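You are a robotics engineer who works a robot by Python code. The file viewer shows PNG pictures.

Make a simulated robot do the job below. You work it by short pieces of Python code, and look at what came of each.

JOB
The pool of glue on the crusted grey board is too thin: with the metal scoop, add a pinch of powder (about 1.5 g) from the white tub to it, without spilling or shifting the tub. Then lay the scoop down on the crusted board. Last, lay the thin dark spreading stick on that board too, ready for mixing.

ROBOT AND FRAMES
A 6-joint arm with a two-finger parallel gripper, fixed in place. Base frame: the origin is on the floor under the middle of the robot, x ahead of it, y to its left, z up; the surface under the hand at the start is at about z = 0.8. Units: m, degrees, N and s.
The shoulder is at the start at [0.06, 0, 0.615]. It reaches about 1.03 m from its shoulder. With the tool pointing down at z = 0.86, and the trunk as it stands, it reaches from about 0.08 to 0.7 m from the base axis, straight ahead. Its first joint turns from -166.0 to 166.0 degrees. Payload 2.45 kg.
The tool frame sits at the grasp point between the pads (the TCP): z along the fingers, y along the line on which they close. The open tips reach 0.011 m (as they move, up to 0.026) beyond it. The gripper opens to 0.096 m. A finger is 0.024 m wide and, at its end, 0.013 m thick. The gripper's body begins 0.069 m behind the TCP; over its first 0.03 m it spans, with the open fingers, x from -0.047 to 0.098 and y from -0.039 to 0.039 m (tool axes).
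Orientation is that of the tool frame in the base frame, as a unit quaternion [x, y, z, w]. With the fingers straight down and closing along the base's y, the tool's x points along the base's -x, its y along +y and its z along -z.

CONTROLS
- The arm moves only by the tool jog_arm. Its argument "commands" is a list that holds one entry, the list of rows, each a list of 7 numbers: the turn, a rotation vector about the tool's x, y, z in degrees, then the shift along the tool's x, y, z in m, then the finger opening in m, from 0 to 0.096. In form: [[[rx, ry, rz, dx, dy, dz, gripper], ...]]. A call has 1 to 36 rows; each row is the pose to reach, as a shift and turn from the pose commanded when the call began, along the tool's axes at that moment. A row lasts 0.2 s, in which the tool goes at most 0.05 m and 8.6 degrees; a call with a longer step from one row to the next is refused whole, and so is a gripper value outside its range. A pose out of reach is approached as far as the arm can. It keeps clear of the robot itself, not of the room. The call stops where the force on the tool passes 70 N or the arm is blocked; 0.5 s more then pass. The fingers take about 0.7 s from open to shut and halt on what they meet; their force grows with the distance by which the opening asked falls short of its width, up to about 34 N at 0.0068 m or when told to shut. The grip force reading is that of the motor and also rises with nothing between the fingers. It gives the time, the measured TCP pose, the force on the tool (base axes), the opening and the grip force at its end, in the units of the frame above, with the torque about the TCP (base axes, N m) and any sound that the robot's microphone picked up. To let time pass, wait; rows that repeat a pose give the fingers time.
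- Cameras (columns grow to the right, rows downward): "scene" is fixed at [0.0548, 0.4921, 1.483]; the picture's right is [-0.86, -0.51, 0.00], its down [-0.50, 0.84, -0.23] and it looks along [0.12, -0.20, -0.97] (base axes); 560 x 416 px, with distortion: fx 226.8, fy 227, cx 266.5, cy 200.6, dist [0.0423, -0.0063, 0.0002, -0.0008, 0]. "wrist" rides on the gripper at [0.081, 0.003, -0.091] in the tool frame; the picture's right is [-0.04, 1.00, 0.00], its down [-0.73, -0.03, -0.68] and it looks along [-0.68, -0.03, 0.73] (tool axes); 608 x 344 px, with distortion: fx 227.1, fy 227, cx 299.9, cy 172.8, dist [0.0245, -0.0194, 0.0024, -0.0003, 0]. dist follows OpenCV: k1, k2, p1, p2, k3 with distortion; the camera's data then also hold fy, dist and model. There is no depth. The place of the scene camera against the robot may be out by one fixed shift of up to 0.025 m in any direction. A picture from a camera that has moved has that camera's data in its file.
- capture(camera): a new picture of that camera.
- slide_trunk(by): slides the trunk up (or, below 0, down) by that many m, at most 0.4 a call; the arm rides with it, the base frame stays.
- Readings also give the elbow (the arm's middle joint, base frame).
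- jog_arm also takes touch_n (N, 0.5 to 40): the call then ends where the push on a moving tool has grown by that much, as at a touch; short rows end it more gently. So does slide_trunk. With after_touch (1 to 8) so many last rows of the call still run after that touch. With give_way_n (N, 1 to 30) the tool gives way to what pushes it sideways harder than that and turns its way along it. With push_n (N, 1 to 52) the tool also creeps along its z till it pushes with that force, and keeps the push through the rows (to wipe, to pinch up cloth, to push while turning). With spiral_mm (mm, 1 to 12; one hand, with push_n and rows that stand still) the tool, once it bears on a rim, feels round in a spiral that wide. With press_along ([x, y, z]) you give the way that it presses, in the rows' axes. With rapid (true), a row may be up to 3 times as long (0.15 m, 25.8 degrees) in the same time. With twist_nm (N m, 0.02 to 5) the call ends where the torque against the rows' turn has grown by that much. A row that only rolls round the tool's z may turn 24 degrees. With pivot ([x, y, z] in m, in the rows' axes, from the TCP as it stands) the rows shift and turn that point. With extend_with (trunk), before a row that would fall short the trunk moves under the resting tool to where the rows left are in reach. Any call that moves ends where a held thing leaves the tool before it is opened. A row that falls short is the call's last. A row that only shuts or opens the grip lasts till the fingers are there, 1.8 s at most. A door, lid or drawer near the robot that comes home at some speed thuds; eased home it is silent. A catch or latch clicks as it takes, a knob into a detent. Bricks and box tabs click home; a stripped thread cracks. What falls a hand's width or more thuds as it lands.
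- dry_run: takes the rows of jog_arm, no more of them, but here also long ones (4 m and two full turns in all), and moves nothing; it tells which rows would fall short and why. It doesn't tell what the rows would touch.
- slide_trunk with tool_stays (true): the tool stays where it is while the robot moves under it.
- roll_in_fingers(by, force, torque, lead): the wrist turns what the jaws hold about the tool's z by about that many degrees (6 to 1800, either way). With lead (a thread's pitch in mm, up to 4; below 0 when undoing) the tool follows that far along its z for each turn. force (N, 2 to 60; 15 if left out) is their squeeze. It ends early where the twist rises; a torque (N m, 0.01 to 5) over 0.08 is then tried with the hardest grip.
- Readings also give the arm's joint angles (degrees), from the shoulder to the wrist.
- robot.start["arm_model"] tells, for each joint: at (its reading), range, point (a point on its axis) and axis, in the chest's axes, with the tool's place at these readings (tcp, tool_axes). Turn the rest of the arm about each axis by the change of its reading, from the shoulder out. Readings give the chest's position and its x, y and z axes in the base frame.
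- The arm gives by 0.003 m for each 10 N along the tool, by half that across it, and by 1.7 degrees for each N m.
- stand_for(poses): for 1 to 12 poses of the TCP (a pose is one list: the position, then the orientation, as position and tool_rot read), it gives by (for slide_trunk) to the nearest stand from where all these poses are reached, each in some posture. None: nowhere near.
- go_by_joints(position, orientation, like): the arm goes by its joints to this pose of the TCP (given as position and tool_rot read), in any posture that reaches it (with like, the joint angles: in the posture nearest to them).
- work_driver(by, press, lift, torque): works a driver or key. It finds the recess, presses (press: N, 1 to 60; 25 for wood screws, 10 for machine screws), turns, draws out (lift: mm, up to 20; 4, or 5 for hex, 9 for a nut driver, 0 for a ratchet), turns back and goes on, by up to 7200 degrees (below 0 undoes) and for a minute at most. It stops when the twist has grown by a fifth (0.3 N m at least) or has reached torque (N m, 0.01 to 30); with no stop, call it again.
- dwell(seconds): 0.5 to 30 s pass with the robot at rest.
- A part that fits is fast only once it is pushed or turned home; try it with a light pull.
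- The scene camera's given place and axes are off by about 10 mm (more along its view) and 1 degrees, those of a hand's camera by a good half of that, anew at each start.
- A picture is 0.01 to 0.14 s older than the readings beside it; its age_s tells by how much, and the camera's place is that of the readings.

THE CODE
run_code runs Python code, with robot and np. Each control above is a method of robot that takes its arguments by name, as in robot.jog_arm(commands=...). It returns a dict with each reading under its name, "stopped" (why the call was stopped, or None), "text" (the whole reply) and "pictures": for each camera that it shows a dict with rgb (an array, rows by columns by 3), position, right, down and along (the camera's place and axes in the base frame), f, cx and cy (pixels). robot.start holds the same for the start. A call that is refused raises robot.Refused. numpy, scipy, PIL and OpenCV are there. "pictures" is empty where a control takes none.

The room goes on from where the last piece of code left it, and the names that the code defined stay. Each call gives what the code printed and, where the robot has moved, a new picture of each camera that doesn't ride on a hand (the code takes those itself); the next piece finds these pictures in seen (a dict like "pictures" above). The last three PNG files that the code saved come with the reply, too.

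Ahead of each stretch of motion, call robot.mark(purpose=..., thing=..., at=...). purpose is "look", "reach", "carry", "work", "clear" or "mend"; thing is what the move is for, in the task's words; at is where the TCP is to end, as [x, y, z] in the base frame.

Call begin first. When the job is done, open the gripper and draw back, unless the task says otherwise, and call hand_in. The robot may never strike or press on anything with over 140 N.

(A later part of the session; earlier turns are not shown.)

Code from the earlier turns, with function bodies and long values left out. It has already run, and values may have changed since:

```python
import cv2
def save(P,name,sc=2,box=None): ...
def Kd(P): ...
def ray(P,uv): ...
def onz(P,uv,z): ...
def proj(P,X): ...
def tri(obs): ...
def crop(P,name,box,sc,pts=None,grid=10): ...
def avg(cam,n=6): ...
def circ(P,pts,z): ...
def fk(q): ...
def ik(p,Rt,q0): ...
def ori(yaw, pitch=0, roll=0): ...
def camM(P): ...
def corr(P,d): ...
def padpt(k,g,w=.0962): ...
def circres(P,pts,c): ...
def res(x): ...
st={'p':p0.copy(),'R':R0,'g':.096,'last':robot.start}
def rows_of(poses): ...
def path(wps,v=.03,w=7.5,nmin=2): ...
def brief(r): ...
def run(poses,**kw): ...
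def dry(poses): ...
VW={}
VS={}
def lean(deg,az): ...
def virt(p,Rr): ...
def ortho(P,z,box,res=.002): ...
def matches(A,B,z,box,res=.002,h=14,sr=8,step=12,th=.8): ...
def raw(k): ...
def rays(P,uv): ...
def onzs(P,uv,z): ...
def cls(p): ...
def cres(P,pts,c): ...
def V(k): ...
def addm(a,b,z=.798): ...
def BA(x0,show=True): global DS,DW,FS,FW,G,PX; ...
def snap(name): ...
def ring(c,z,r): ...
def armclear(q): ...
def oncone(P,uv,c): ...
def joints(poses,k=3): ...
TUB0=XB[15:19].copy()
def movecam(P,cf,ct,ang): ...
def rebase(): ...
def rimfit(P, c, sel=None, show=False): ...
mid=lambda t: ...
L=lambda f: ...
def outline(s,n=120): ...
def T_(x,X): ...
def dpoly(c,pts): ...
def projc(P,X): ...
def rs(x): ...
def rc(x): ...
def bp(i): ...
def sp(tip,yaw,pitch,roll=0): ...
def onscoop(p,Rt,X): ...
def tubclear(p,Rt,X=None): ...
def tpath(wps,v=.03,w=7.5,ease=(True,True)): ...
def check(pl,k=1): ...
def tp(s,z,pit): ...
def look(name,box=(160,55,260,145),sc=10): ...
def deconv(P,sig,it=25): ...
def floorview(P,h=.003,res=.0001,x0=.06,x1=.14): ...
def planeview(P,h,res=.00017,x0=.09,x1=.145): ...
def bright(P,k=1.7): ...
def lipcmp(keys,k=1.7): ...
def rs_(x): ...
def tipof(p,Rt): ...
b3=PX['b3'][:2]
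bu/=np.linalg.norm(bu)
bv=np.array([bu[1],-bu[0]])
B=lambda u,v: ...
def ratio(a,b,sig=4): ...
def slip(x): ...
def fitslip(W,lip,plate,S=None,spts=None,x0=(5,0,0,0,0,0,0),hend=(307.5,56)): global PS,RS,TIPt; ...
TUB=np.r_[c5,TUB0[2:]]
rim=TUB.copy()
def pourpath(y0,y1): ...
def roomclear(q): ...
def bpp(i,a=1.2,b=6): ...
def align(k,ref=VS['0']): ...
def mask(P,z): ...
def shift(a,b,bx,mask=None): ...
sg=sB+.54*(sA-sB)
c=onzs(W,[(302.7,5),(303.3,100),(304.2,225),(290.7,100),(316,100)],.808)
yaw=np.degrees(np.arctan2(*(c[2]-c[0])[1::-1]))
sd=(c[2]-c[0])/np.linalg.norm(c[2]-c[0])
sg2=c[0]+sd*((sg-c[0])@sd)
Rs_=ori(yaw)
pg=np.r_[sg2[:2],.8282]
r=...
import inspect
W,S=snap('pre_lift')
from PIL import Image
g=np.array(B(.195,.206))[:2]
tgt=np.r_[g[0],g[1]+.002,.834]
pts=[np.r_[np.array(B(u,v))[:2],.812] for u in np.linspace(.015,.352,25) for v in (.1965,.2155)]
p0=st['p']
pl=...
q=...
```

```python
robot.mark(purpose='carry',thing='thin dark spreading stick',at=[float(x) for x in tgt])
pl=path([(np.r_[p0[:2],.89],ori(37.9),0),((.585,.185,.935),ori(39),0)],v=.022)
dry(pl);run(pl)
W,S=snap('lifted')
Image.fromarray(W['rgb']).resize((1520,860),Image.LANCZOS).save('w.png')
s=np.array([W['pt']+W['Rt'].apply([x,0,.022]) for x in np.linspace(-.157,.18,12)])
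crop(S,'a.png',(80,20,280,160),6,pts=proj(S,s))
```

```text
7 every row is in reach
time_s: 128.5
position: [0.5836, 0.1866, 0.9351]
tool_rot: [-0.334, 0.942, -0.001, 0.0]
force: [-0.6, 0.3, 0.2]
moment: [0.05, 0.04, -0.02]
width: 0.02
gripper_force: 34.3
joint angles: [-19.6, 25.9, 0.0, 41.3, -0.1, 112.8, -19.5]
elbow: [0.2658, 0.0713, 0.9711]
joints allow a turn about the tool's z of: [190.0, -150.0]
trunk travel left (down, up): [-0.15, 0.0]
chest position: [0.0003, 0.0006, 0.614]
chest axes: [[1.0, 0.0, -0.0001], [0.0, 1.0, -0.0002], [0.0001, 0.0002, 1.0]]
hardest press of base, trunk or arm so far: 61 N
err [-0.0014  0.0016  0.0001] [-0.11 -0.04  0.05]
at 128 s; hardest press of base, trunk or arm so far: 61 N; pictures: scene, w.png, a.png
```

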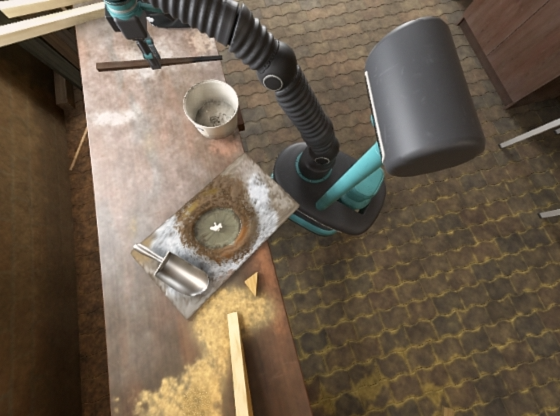

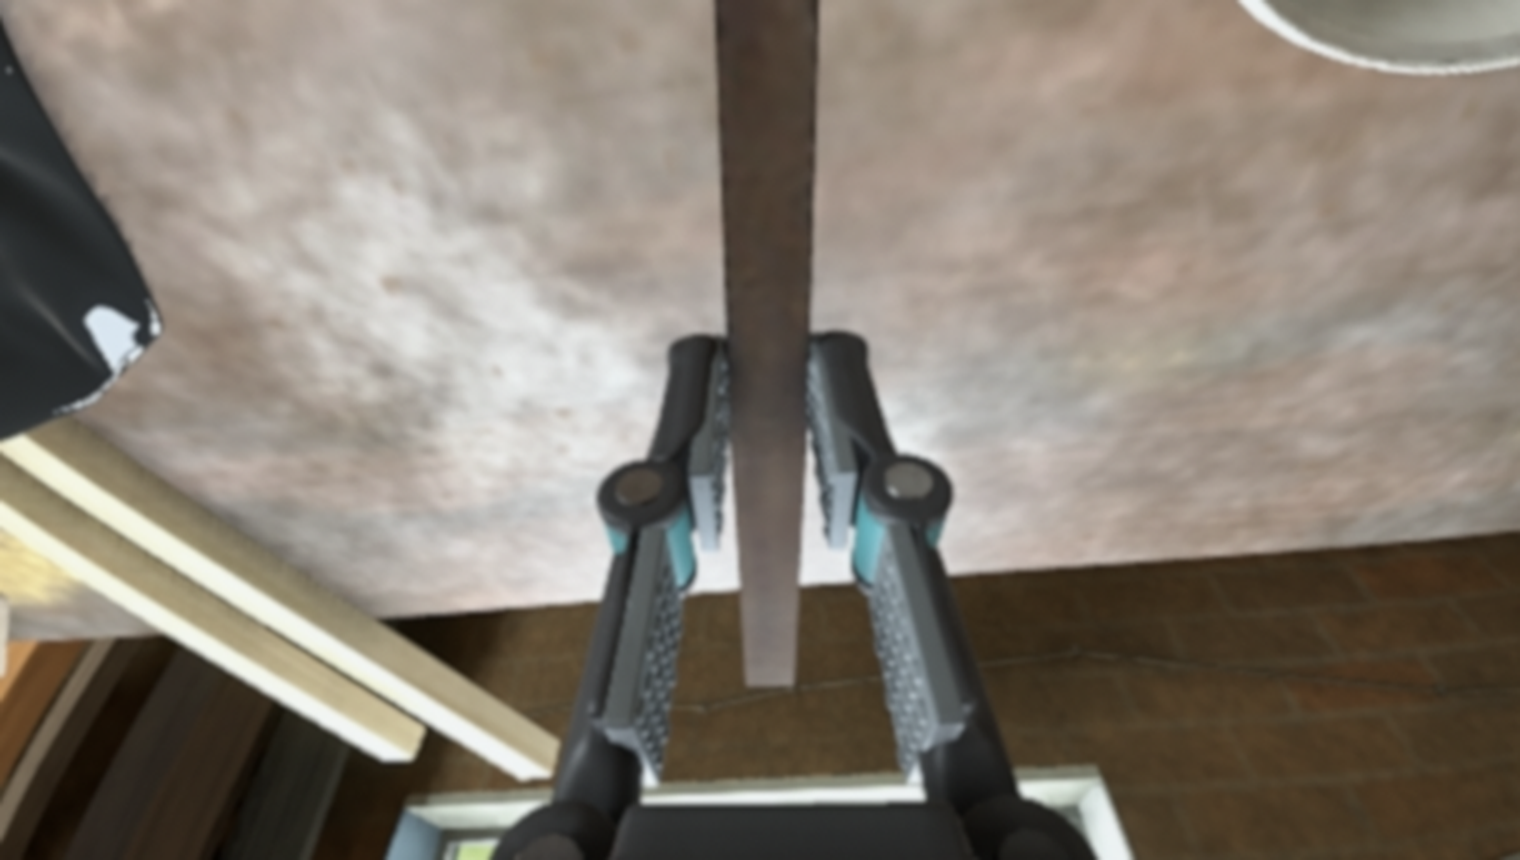

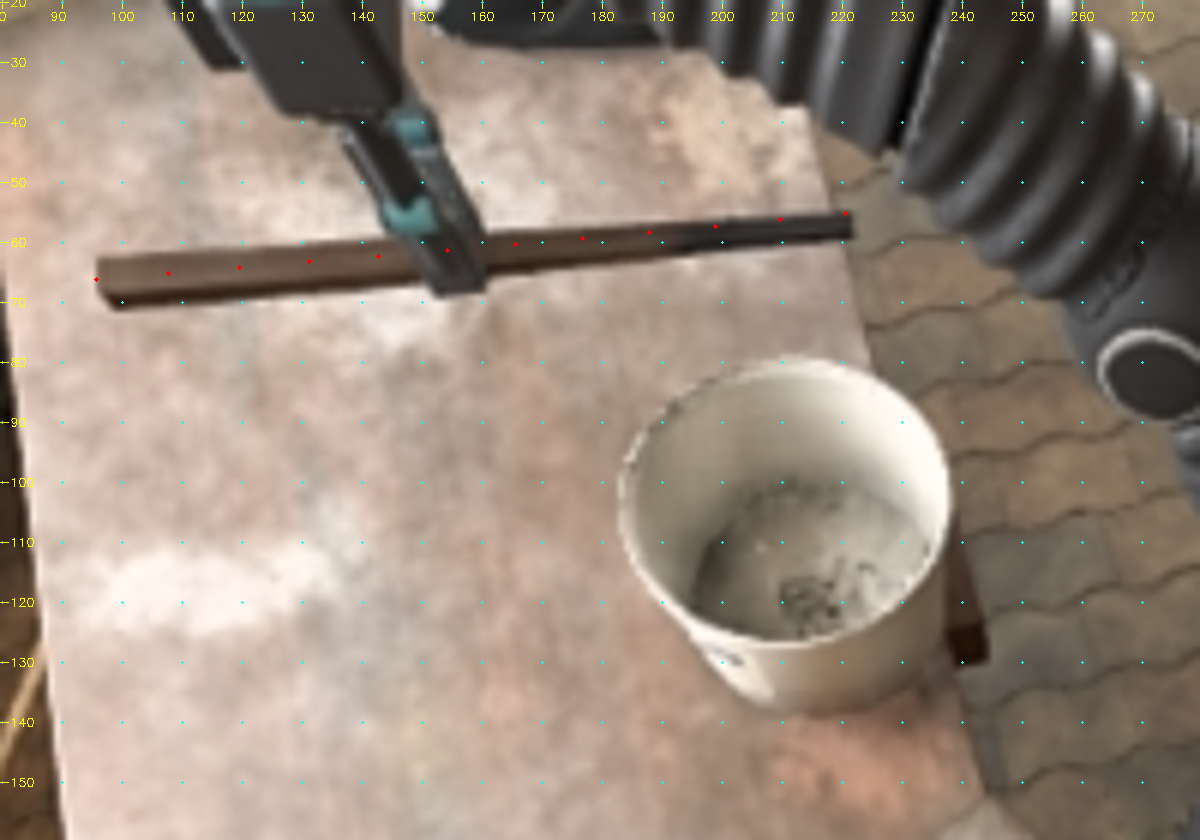

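```python
pl=path([((.545,.24,.952),ori(44),0),((.44,.335,.96),ori(57),0),((.315,.425,.935),ori(72),0),(np.r_[tgt[:2],.866],ori(75.3),0)],v=.03)
t=robot.dry_run(commands=[rows_of(pl)])['text'];print(t)
if 'every row' in t:
    run(pl)
    W,S=snap('hover_stick')
    edge=np.array([np.r_[B(u,v),.8044] for u in np.linspace(0,.422,40) for v in (.235,)]+[np.r_[B(u,v),.8044] for v in np.linspace(0,.235,24) for u in (0,.422)])
    s=np.array([W['pt']+W['Rt'].apply([x,y,.022]) for x in np.linspace(-.157,.18,30) for y in (-.0095,.0095)]);s[:,2]=.8044
    crop(W,'w.png',(0,0,608,344),3,pts=proj(W,np.r_[edge,s]),grid=0)
    crop(S,'a.png',(110,130,320,340),5,pts=proj(S,np.r_[edge,s]))
```

```text
every row is in reach
time_s: 132.3
position: [0.2879, 0.4528, 0.867]
tool_rot: [-0.609, 0.793, 0.002, -0.003]
force: [-0.2, 0.0, 0.2]
moment: [0.01, 0.02, 0.01]
width: 0.02
gripper_force: 33.7
joint angles: [-63.1, 12.4, 0.0, 72.1, 0.4, 95.6, -12.0]
elbow: [0.1185, 0.1144, 1.0099]
joints allow a turn about the tool's z of: [180.0, -160.0]
trunk travel left (down, up): [-0.15, 0.0]
chest position: [0.0002, 0.0006, 0.614]
chest axes: [[1.0, 0.0, 0.0], [0.0, 1.0, -0.0003], [0.0, 0.0003, 1.0]]
hardest press of base, trunk or arm so far: 61 N
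err [-0.      0.0017  0.001 ] [-0.03  0.41 -0.25]
at 132 s; hardest press of base, trunk or arm so far: 61 N; pictures: scene, w.png, a.png
```

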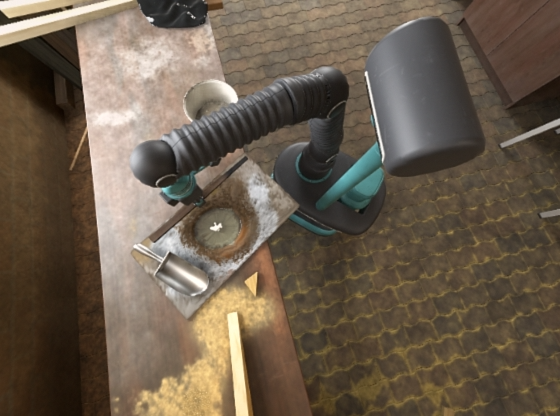

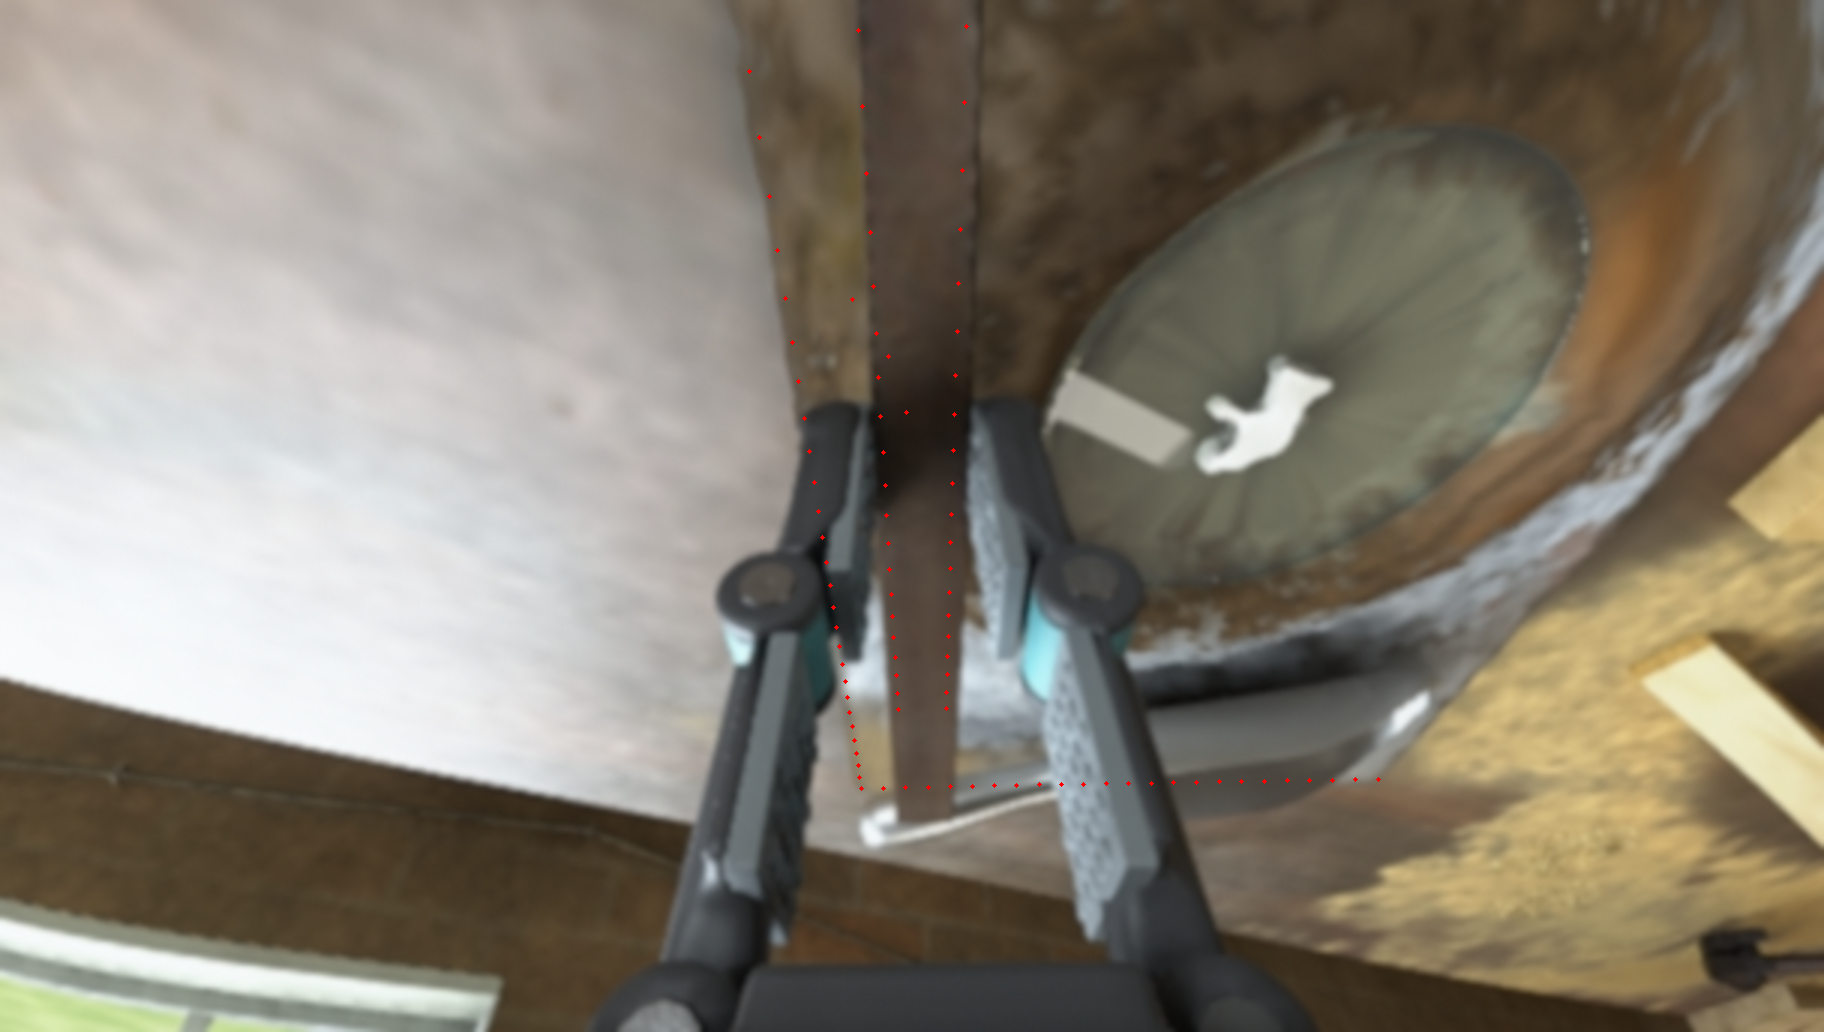

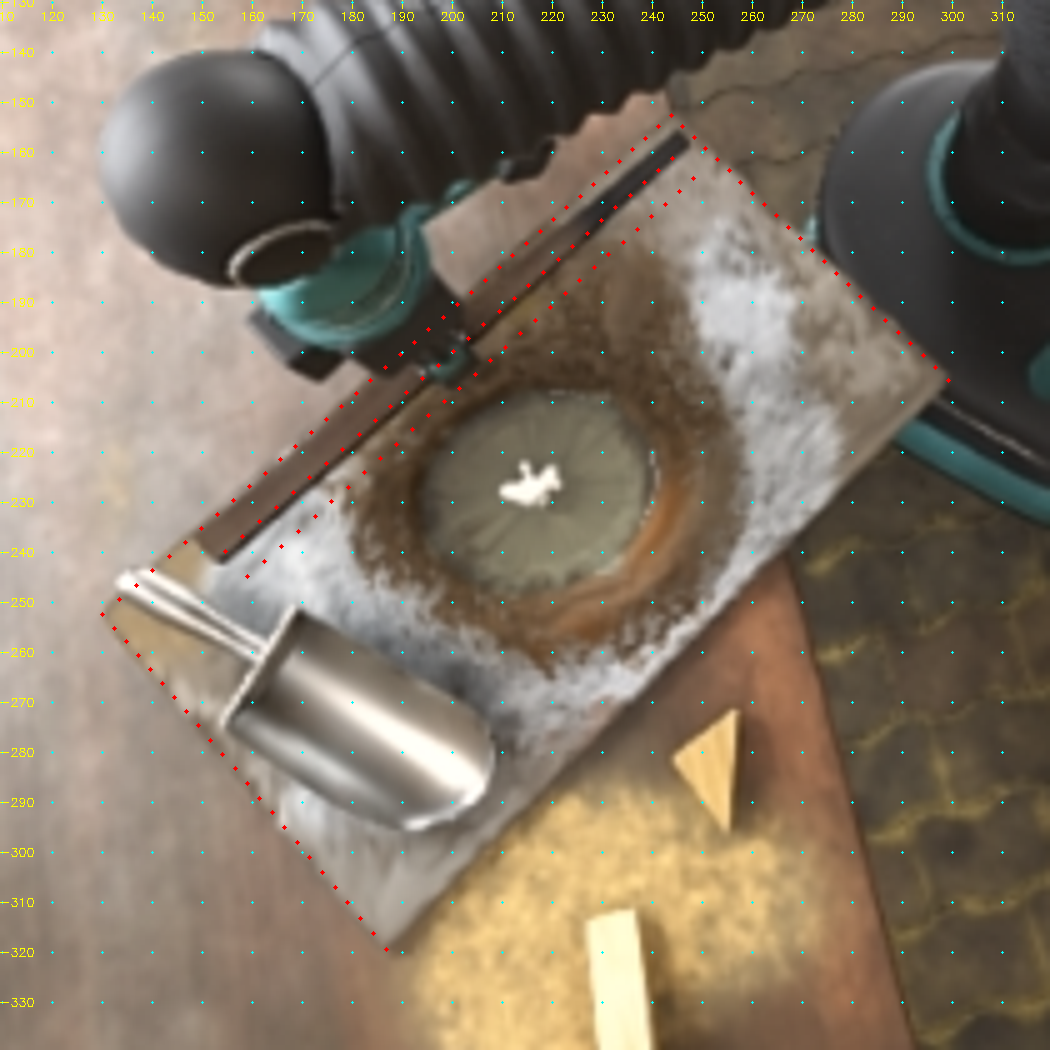

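```python
xy=tgt[:2]+.003*np.array(bv)[:2]-.002*np.array(bu)[:2]
robot.mark(purpose='carry',thing='thin dark spreading stick',at=[float(xy[0]),float(xy[1]),.833])
zs=[.861,.856,.851,.846,.842,.839,.837,.8355,.834,.833,.832,.8312]
p1=st['p'].copy()
pl=[(np.r_[p1[:2]+(xy-p1[:2])*min(1,(i+1)/4),z],ori(75.3),0) for i,z in enumerate(zs)]
r=run(pl,touch_n=3.0)
W,S=snap('stick_down')
crop(W,'w.png',(0,0,608,344),3,grid=0)
crop(S,'a.png',(110,130,320,340),5,grid=0)
```

```text
time_s: 134.0
position: [0.2906, 0.4495, 0.8441]
tool_rot: [-0.609, 0.793, 0.003, -0.002]
force: [0.1, 0.1, 0.9]
moment: [0.04, -0.01, -0.05]
width: 0.02
gripper_force: 34.3
joint angles: [-62.6, 11.6, 0.0, 76.6, 0.4, 91.9, -12.4]
elbow: [0.1186, 0.1058, 1.014]
joints allow a turn about the tool's z of: [180.0, -160.0]
trunk travel left (down, up): [-0.15, 0.0]
chest position: [0.0002, 0.0006, 0.614]
chest axes: [[1.0, 0.0, 0.0], [0.0, 1.0, -0.0002], [0.0, 0.0002, 1.0]]
hardest press of base, trunk or arm so far: 61 N
stopped in row 6: the force on the tool changed by as much as was asked; the commanded pose now lies on the row's line, as far along as the tool got
err [0.0003 0.0011 0.0129] [ 0.13  0.39 -0.25]
at 134 s; hardest press of base, trunk or arm so far: 61 N; pictures: scene, w.png, a.png
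```

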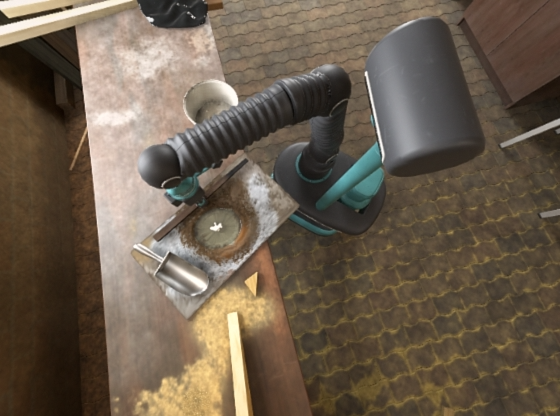

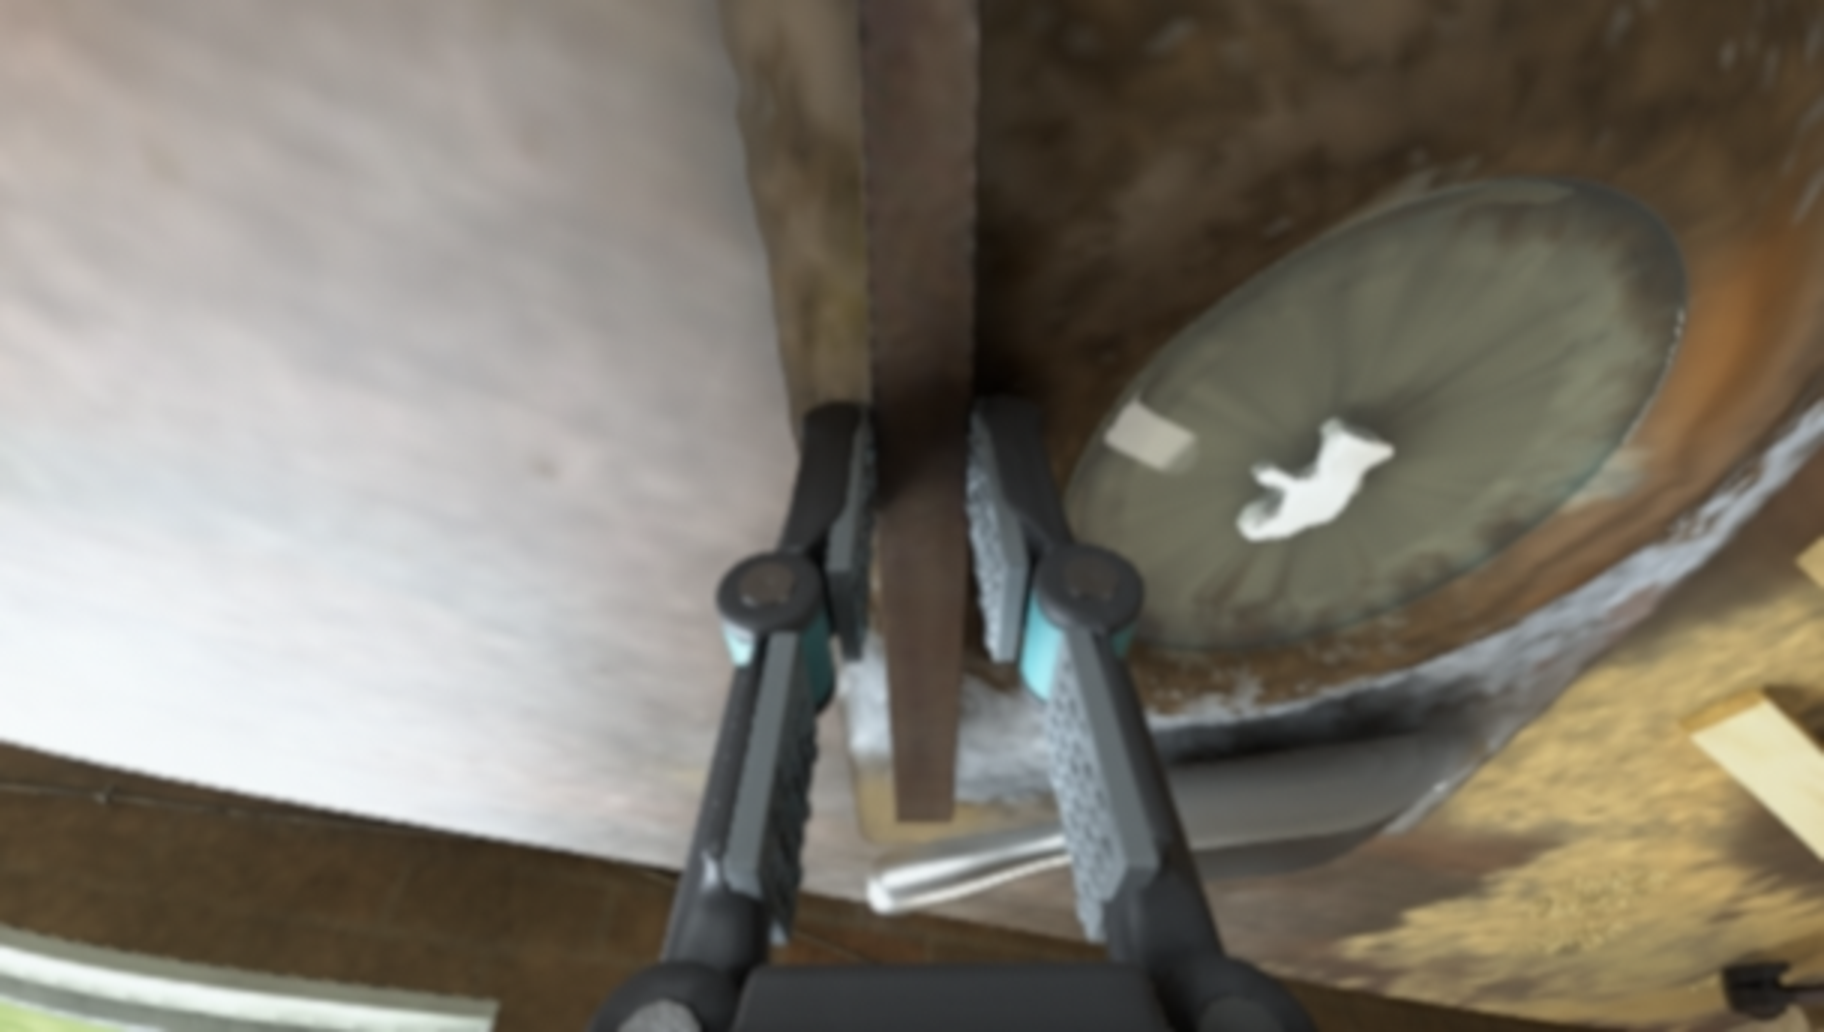

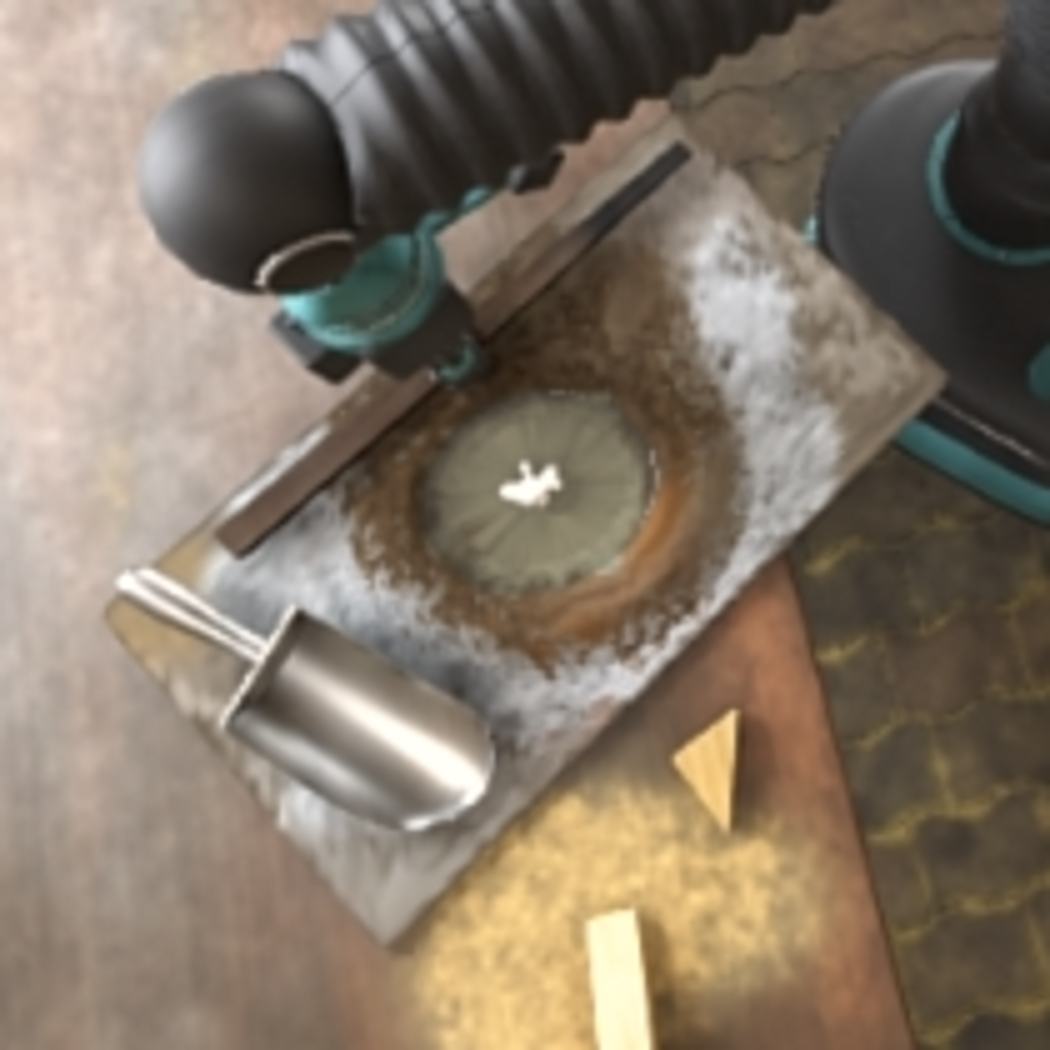

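```python
for k,P in VW.items(): print(k,np.round(P['pt'],3),np.round(P['position'],3),np.round(P['along'],2))
print(bu,bv)
```

```text
0 [0.385 0.161 1.   ] [0.302 0.16  1.083] [ 0.68 -0.02 -0.73]
1 [0.561 0.345 0.934] [0.555 0.261 1.016] [ 0.07  0.69 -0.72]
2 [0.609 0.378 0.875] [0.676 0.372 0.972] [-0.55  0.08 -0.83]
2b [0.609 0.378 0.875] [0.676 0.373 0.972] [-0.55  0.08 -0.83]
3 [0.599 0.444 0.874] [0.652 0.46  0.978] [-0.43 -0.1  -0.9 ]
4 [0.455 0.343 0.931] [0.532 0.357 1.019] [-0.63 -0.08 -0.77]
5 [0.457 0.343 0.888] [0.534 0.356 0.976] [-0.63 -0.09 -0.77]
6 [0.413 0.272 0.891] [0.492 0.279 0.978] [-0.64 -0.03 -0.77]
7 [0.601 0.432 0.878] [0.649 0.431 0.986] [-0.39  0.05 -0.92]
8 [0.617 0.444 0.837] [0.665 0.443 0.944] [-0.4   0.05 -0.92]
9 [0.485 0.179 1.008] [0.427 0.164 1.109] [ 0.51  0.16 -0.84]
10 [0.464 0.185 0.937] [0.422 0.167 1.045] [ 0.38  0.19 -0.9 ]
11 [0.516 0.176 0.938] [0.553 0.143 1.045] [-0.29  0.31 -0.9 ]
12 [0.527 0.173 0.939] [0.611 0.133 1.01 ] [-0.69  0.38 -0.62]
13 [0.385 0.494 0.971] [0.45  0.483 1.068] [-0.54  0.14 -0.83]
14 [0.287 0.501 0.963] [0.242 0.462 1.064] [ 0.39  0.37 -0.84]
15 [0.237 0.487 0.979] [0.16  0.44  1.054] [ 0.65  0.44 -0.62]
15b [0.237 0.487 0.979] [0.16  0.44  1.054] [ 0.65  0.44 -0.62]
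16 [0.198 0.473 0.978] [0.109 0.414 1.027] [ 0.75  0.54 -0.39]
16b [0.198 0.473 0.978] [0.109 0.414 1.027] [ 0.75  0.54 -0.39]
17 [0.177 0.467 0.991] [0.083 0.405 1.025] [ 0.79  0.56 -0.26]
18 [0.193 0.475 1.004] [0.098 0.413 1.033] [ 0.8   0.56 -0.23]
19 [0.301 0.608 0.879] [0.347 0.583 0.984] [-0.37  0.25 -0.9 ]
20 [0.477 0.182 0.998] [0.431 0.155 1.102] [ 0.41  0.27 -0.87]
21 [0.526 0.172 0.948] [0.589 0.127 1.036] [-0.51  0.42 -0.75]
22 [0.47  0.178 0.958] [0.448 0.154 1.071] [ 0.21  0.24 -0.95]
23 [0.518 0.167 0.948] [0.593 0.118 1.024] [-0.61  0.45 -0.65]
24 [0.411 0.48  0.925] [0.497 0.467 1.005] [-0.72  0.15 -0.68]
25 [0.163 0.521 0.977] [0.056 0.527 1.023] [ 0.93 -0.01 -0.38]
26 [0.116 0.488 0.967] [0.002 0.461 0.979] [ 0.96  0.27 -0.08]
27 [0.268 0.481 1.01 ] [0.206 0.471 1.109] [ 0.55  0.12 -0.82]
28 [0.378 0.462 0.937] [0.407 0.428 1.045] [-0.22  0.32 -0.92]
29 [0.296 0.632 0.862] [0.371 0.614 0.951] [-0.62  0.19 -0.76]
30 [0.299 0.632 0.847] [0.376 0.615 0.934] [-0.63  0.19 -0.75]
31 [0.601 0.163 0.883] [0.537 0.11  0.967] [ 0.55  0.41 -0.73]
32 [0.598 0.16  0.826] [0.535 0.108 0.91 ] [ 0.55  0.41 -0.73]
pre_lift [0.598 0.16  0.826] [0.535 0.108 0.91 ] [ 0.55  0.41 -0.73]
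lifted [0.585 0.186 0.934] [0.522 0.133 1.018] [ 0.54  0.41 -0.73]
hover_stick [0.289 0.453 0.867] [0.27  0.373 0.951] [ 0.19  0.65 -0.73]
stick_down [0.291 0.45  0.845] [0.272 0.37  0.929] [ 0.19  0.66 -0.73]
[0.2527 0.9675] [ 0.9675 -0.2527]
at 134 s; hardest press of base, trunk or arm so far: 61 N; pictures: none, as the robot has not moved
```

```python
us=np.arange(-.01,.43,.001);vs=np.arange(-.01,.25,.001)
U_,V_=np.meshgrid(us,vs)
XY=b3[None,:2]+U_.ravel()[:,None]*bu+V_.ravel()[:,None]*bv
def bo(P,z):
    pts=np.c_[XY,np.full(len(XY),z)]
    c=(pts-P['position'])@np.array([P['right'],P['down'],P['along']]).T
    bad=(c[:,2]<.02)|(np.hypot(c[:,0],c[:,1])>1.7*c[:,2])
    uv=proj(P,pts);uv[bad]=-100;uv=uv.reshape(*U_.shape,2).astype(np.float32)
    return cv2.remap(P['rgb'],uv[...,0],uv[...,1],cv2.INTER_CUBIC)
ks=['13','14','15','27','28','24','hover_stick','stick_down']
ims=[bo(VW[k],.81) for k in ks]+[bo(VS['pre_lift'],.81)]
for im,k in zip(ims,ks+['S']): cv2.putText(im,k,(5,15),0,.5,(255,255,0),1)
Image.fromarray(np.vstack([np.hstack(ims[i*3:i*3+3]) for i in range(3)])).resize((1848,1092),Image.LANCZOS).save('a.png')
```

```text
at 134 s; hardest press of base, trunk or arm so far: 61 N; pictures: a.png
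```

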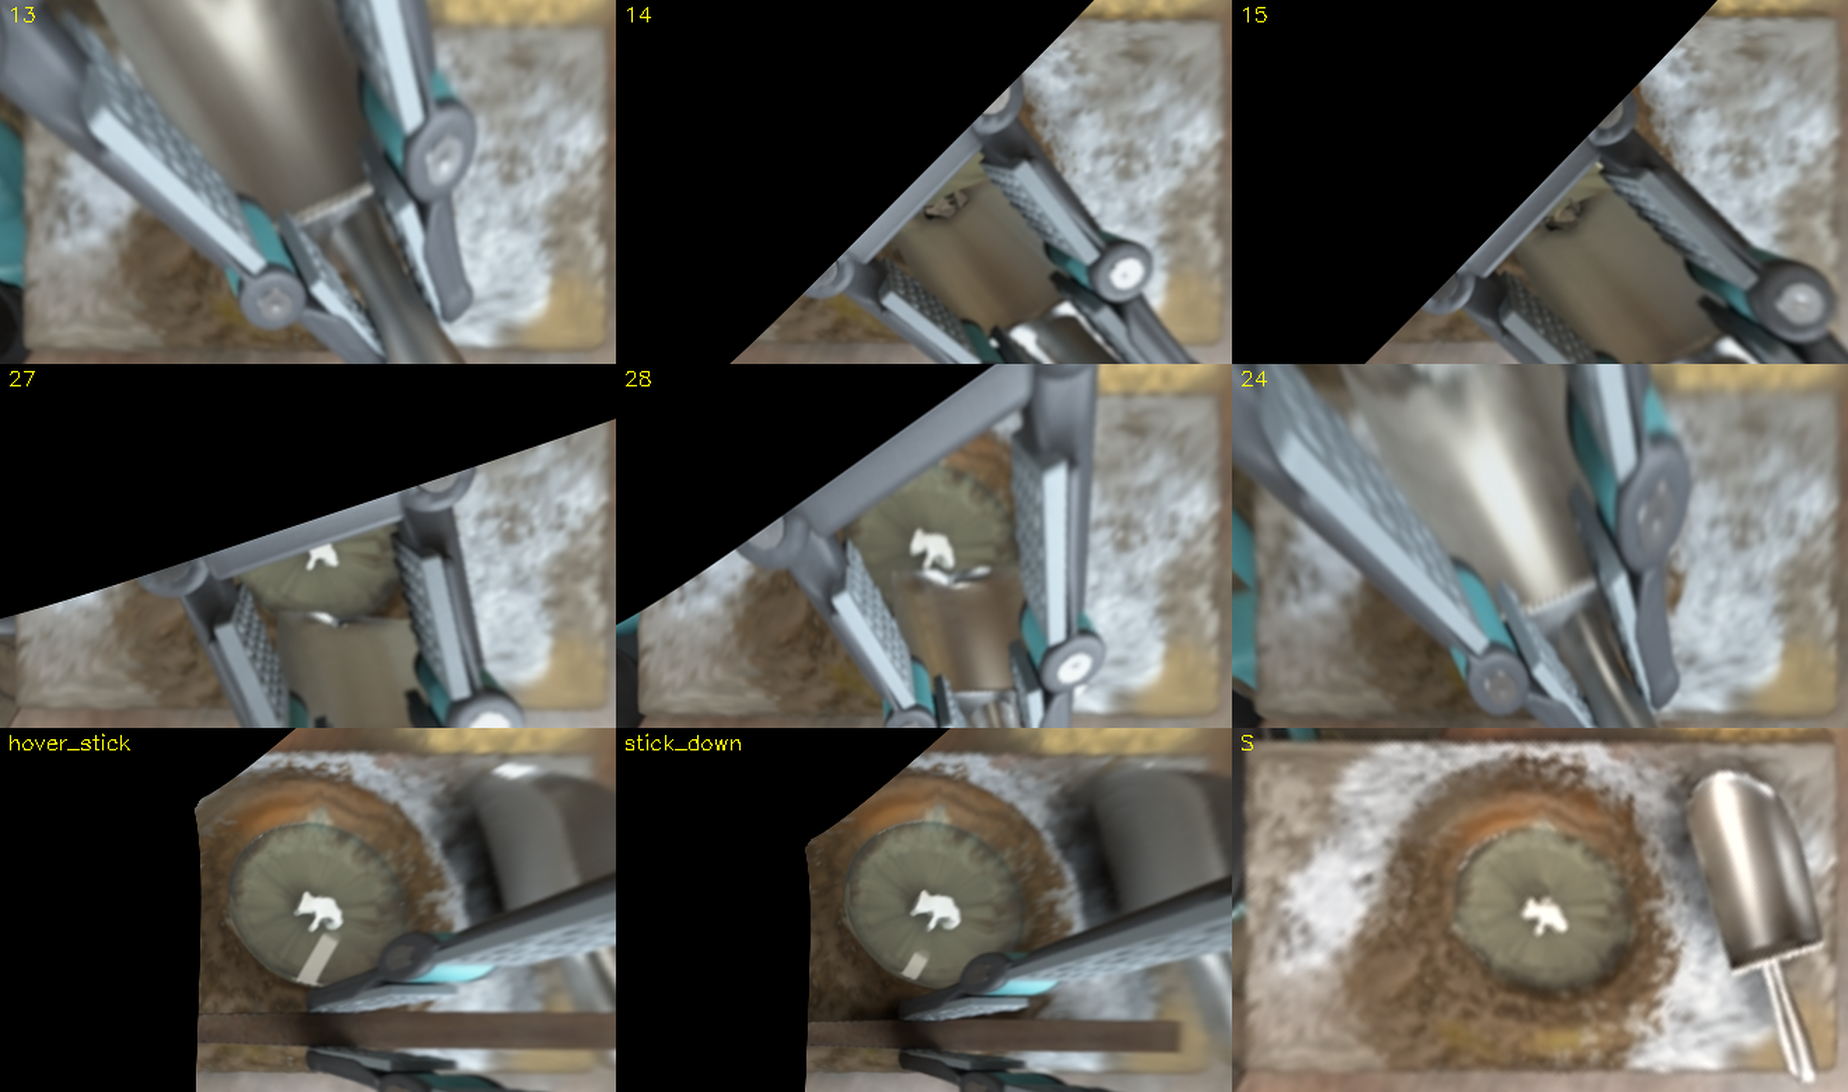

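```python
def gray(im): 
    g=np.log(im.astype(np.float32)+8)
    return cv2.GaussianBlur(g,(0,0),1.5)-cv2.GaussianBlur(g,(0,0),7)
def ncc(a,b,s=8):
    f=lambda x:cv2.GaussianBlur(x.sum(-1),(0,0),s)
    return f(a*b)/np.sqrt(f(a*a)*f(b*b)+1e-10)
zs=np.arange(.796,.828,.001)
views={'S':VS['pre_lift'],**{k:VW[k] for k in ['13','24','27','28','4','5','6','19','hover_stick','stick_down']}}
pairs=[('S',k) for k in views if k!='S']+[('13','27'),('24','27'),('28','27'),('24','28'),('hover_stick','stick_down'),('hover_stick','28'),('hover_stick','13'),('hover_stick','24')]
vol=[]
for z in zs:
    G={k:gray(bo(P,z)) for k,P in views.items()}
    vol.append(sum(np.clip(ncc(G[a],G[b]),0,1)**4 for a,b in pairs))
vol=np.array(vol);H=zs[vol.argmax(0)];C=vol.max(0)
hm=cv2.applyColorMap(((H-.796)/.032*255).astype(np.uint8),cv2.COLORMAP_TURBO)[...,::-1].copy();hm[C<.3]=0
Image.fromarray(np.vstack([hm,bo(VS['pre_lift'],.81)])).resize((880,1040)).save('a.png')
print('u:   ',[round(u,2) for u in np.arange(.02,.41,.03)])
for v in np.arange(.015,.235,.01):
    j=int(round((v+.01)*1000));print(round(v,3),[int(round((H[j,int(round((u+.01)*1000))]-.8)*1000)) for u in np.arange(.02,.41,.03)])
```

```text
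u:    [np.float64(0.02), np.float64(0.05), np.float64(0.08), np.float64(0.11), np.float64(0.14), np.float64(0.17), np.float64(0.2), np.float64(0.23), np.float64(0.26), np.float64(0.29), np.float64(0.32), np.float64(0.35), np.float64(0.38)]
0.015 [5, 4, 4, 5, 6, 6, 5, 6, 6, 5, 5, 11, 16]
0.025 [4, 4, 4, 5, 6, 6, 20, 11, 8, 6, 5, 11, 20]
0.035 [4, 4, 5, 5, 22, 7, -1, 13, 10, 6, 6, 12, 22]
0.045 [4, 4, 4, 5, 27, 21, 15, 15, 12, 8, 8, 13, 24]
0.055 [4, 4, 5, 5, -4, 15, 15, 16, 11, 13, 13, 10, 13]
0.065 [4, 4, 5, 6, -2, 15, 13, 13, 14, 14, 20, 10, 14]
0.075 [4, 4, 5, 8, 17, 10, 11, 11, 15, 14, 10, 10, 6]
0.085 [5, 4, 4, 9, 17, 10, 10, 10, 13, 16, 13, 9, 7]
0.095 [5, 4, 4, 9, 17, 10, 13, 12, 12, 17, 11, 7, 7]
0.105 [5, 4, 4, 10, 17, 10, 14, 15, 11, 16, 12, 7, 7]
0.115 [4, 4, 4, 9, 16, 10, 14, 16, 10, 16, 13, 7, 7]
0.125 [4, 4, 4, 9, 16, 10, 14, 16, 9, 16, 14, 7, 7]
0.135 [4, 4, 4, 9, 16, 12, 15, 16, 9, 16, 12, 8, 7]
0.145 [5, 5, 4, 7, 16, 12, 26, 15, 9, 16, 13, 8, 7]
0.155 [5, 5, 4, 6, 16, 12, 10, 11, 11, 15, 10, 9, 7]
0.165 [5, 5, 4, 5, 15, 13, 9, 11, 13, 15, 10, 9, 7]
0.175 [5, 4, 4, 4, 14, 16, 8, 11, 14, 14, 7, 9, 7]
0.185 [4, 4, 4, 5, 12, 16, 8, 14, 15, 11, 5, 5, 7]
0.195 [4, 4, 4, 5, 6, 15, 17, 16, 15, 8, 5, 5, 8]
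0.205 [4, 5, 5, 6, 5, 11, 17, 15, 13, 6, 5, 5, 9]
0.215 [4, 5, 5, 6, 5, 5, 6, 7, 6, 6, 5, 5, 8]
0.225 [4, 5, 5, 5, 5, 5, 5, 4, 5, 5, 5, 5, 7]
at 134 s; hardest press of base, trunk or arm so far: 61 N; pictures: a.png
```

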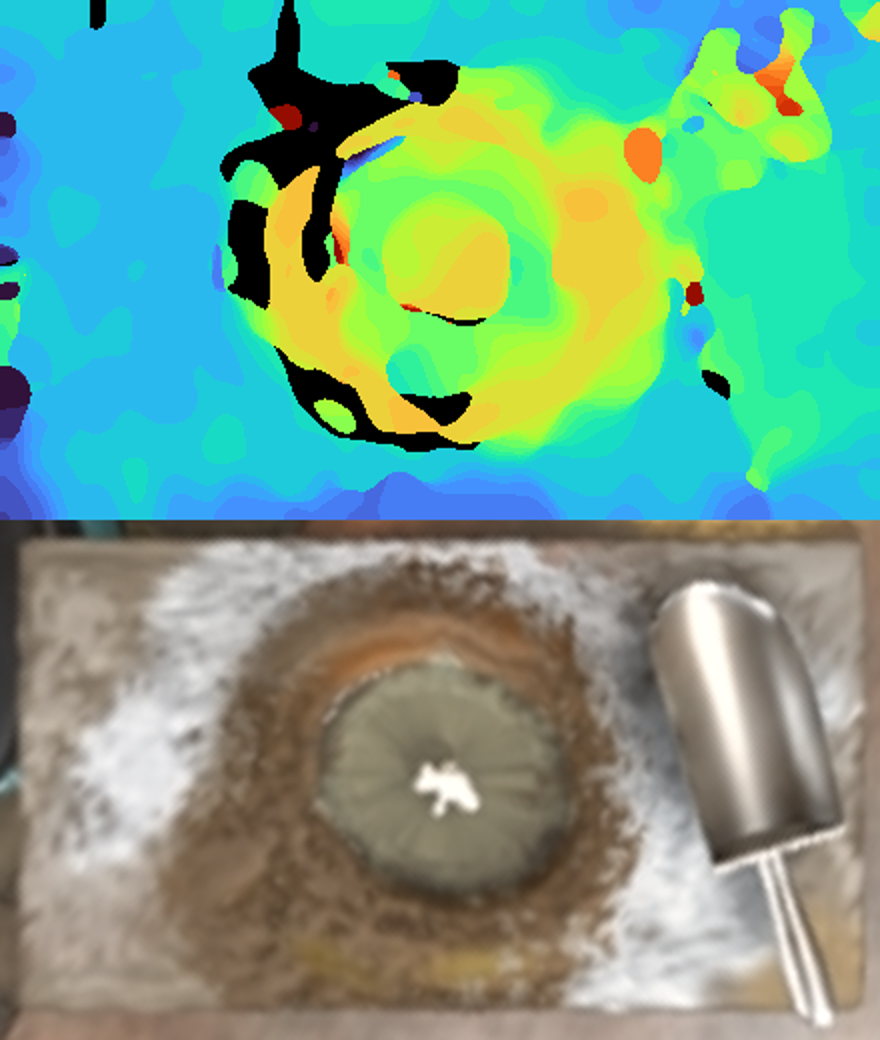

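```python
xy=np.array(B(.200,.179))
robot.mark(purpose='carry',thing='thin dark spreading stick',at=[float(xy[0]),float(xy[1]),.845])
p1=st['p'].copy()
fr=[.05,.25,.5,.75,.93,1,1,1,1,1,1,1]
zs=[.849,.853,.855,.855,.8535,.851,.8485,.8465,.845,.8435,.842,.8405]
pl=[(np.r_[p1[:2]+(xy-p1[:2])*f,z],ori(75.1-7*f),0) for f,z in zip(fr,zs)]
r=run(pl,touch_n=3.0)
W,S=snap('stick_down2')
crop(W,'w.png',(0,0,608,344),3,grid=0)
crop(S,'a.png',(110,130,320,340),5,grid=0)
```

```text
time_s: 137.3
position: [0.2628, 0.4614, 0.8445]
tool_rot: [-0.562, 0.827, 0.0, 0.002]
force: [0.4, -0.2, 1.1]
moment: [-0.01, 0.03, 0.04]
width: 0.02
gripper_force: 34.1
joint angles: [-66.3, 11.2, 0.0, 77.1, 0.0, 91.5, -2.2]
elbow: [0.109, 0.1108, 1.013]
joints allow a turn about the tool's z of: [170.0, -170.0]
trunk travel left (down, up): [-0.15, 0.0]
chest position: [0.0002, 0.0006, 0.614]
chest axes: [[1.0, 0.0, 0.0], [0.0, 1.0, -0.0002], [0.0, 0.0002, 1.0]]
hardest press of base, trunk or arm so far: 61 N
stopped in row 12: the force on the tool changed by as much as was asked; the commanded pose now lies on the row's line, as far along as the tool got
err [-0.0003  0.0006  0.004 ] [ 0.13 -0.19  0.3 ]
at 137 s; hardest press of base, trunk or arm so far: 61 N; pictures: scene, w.png, a.png
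```

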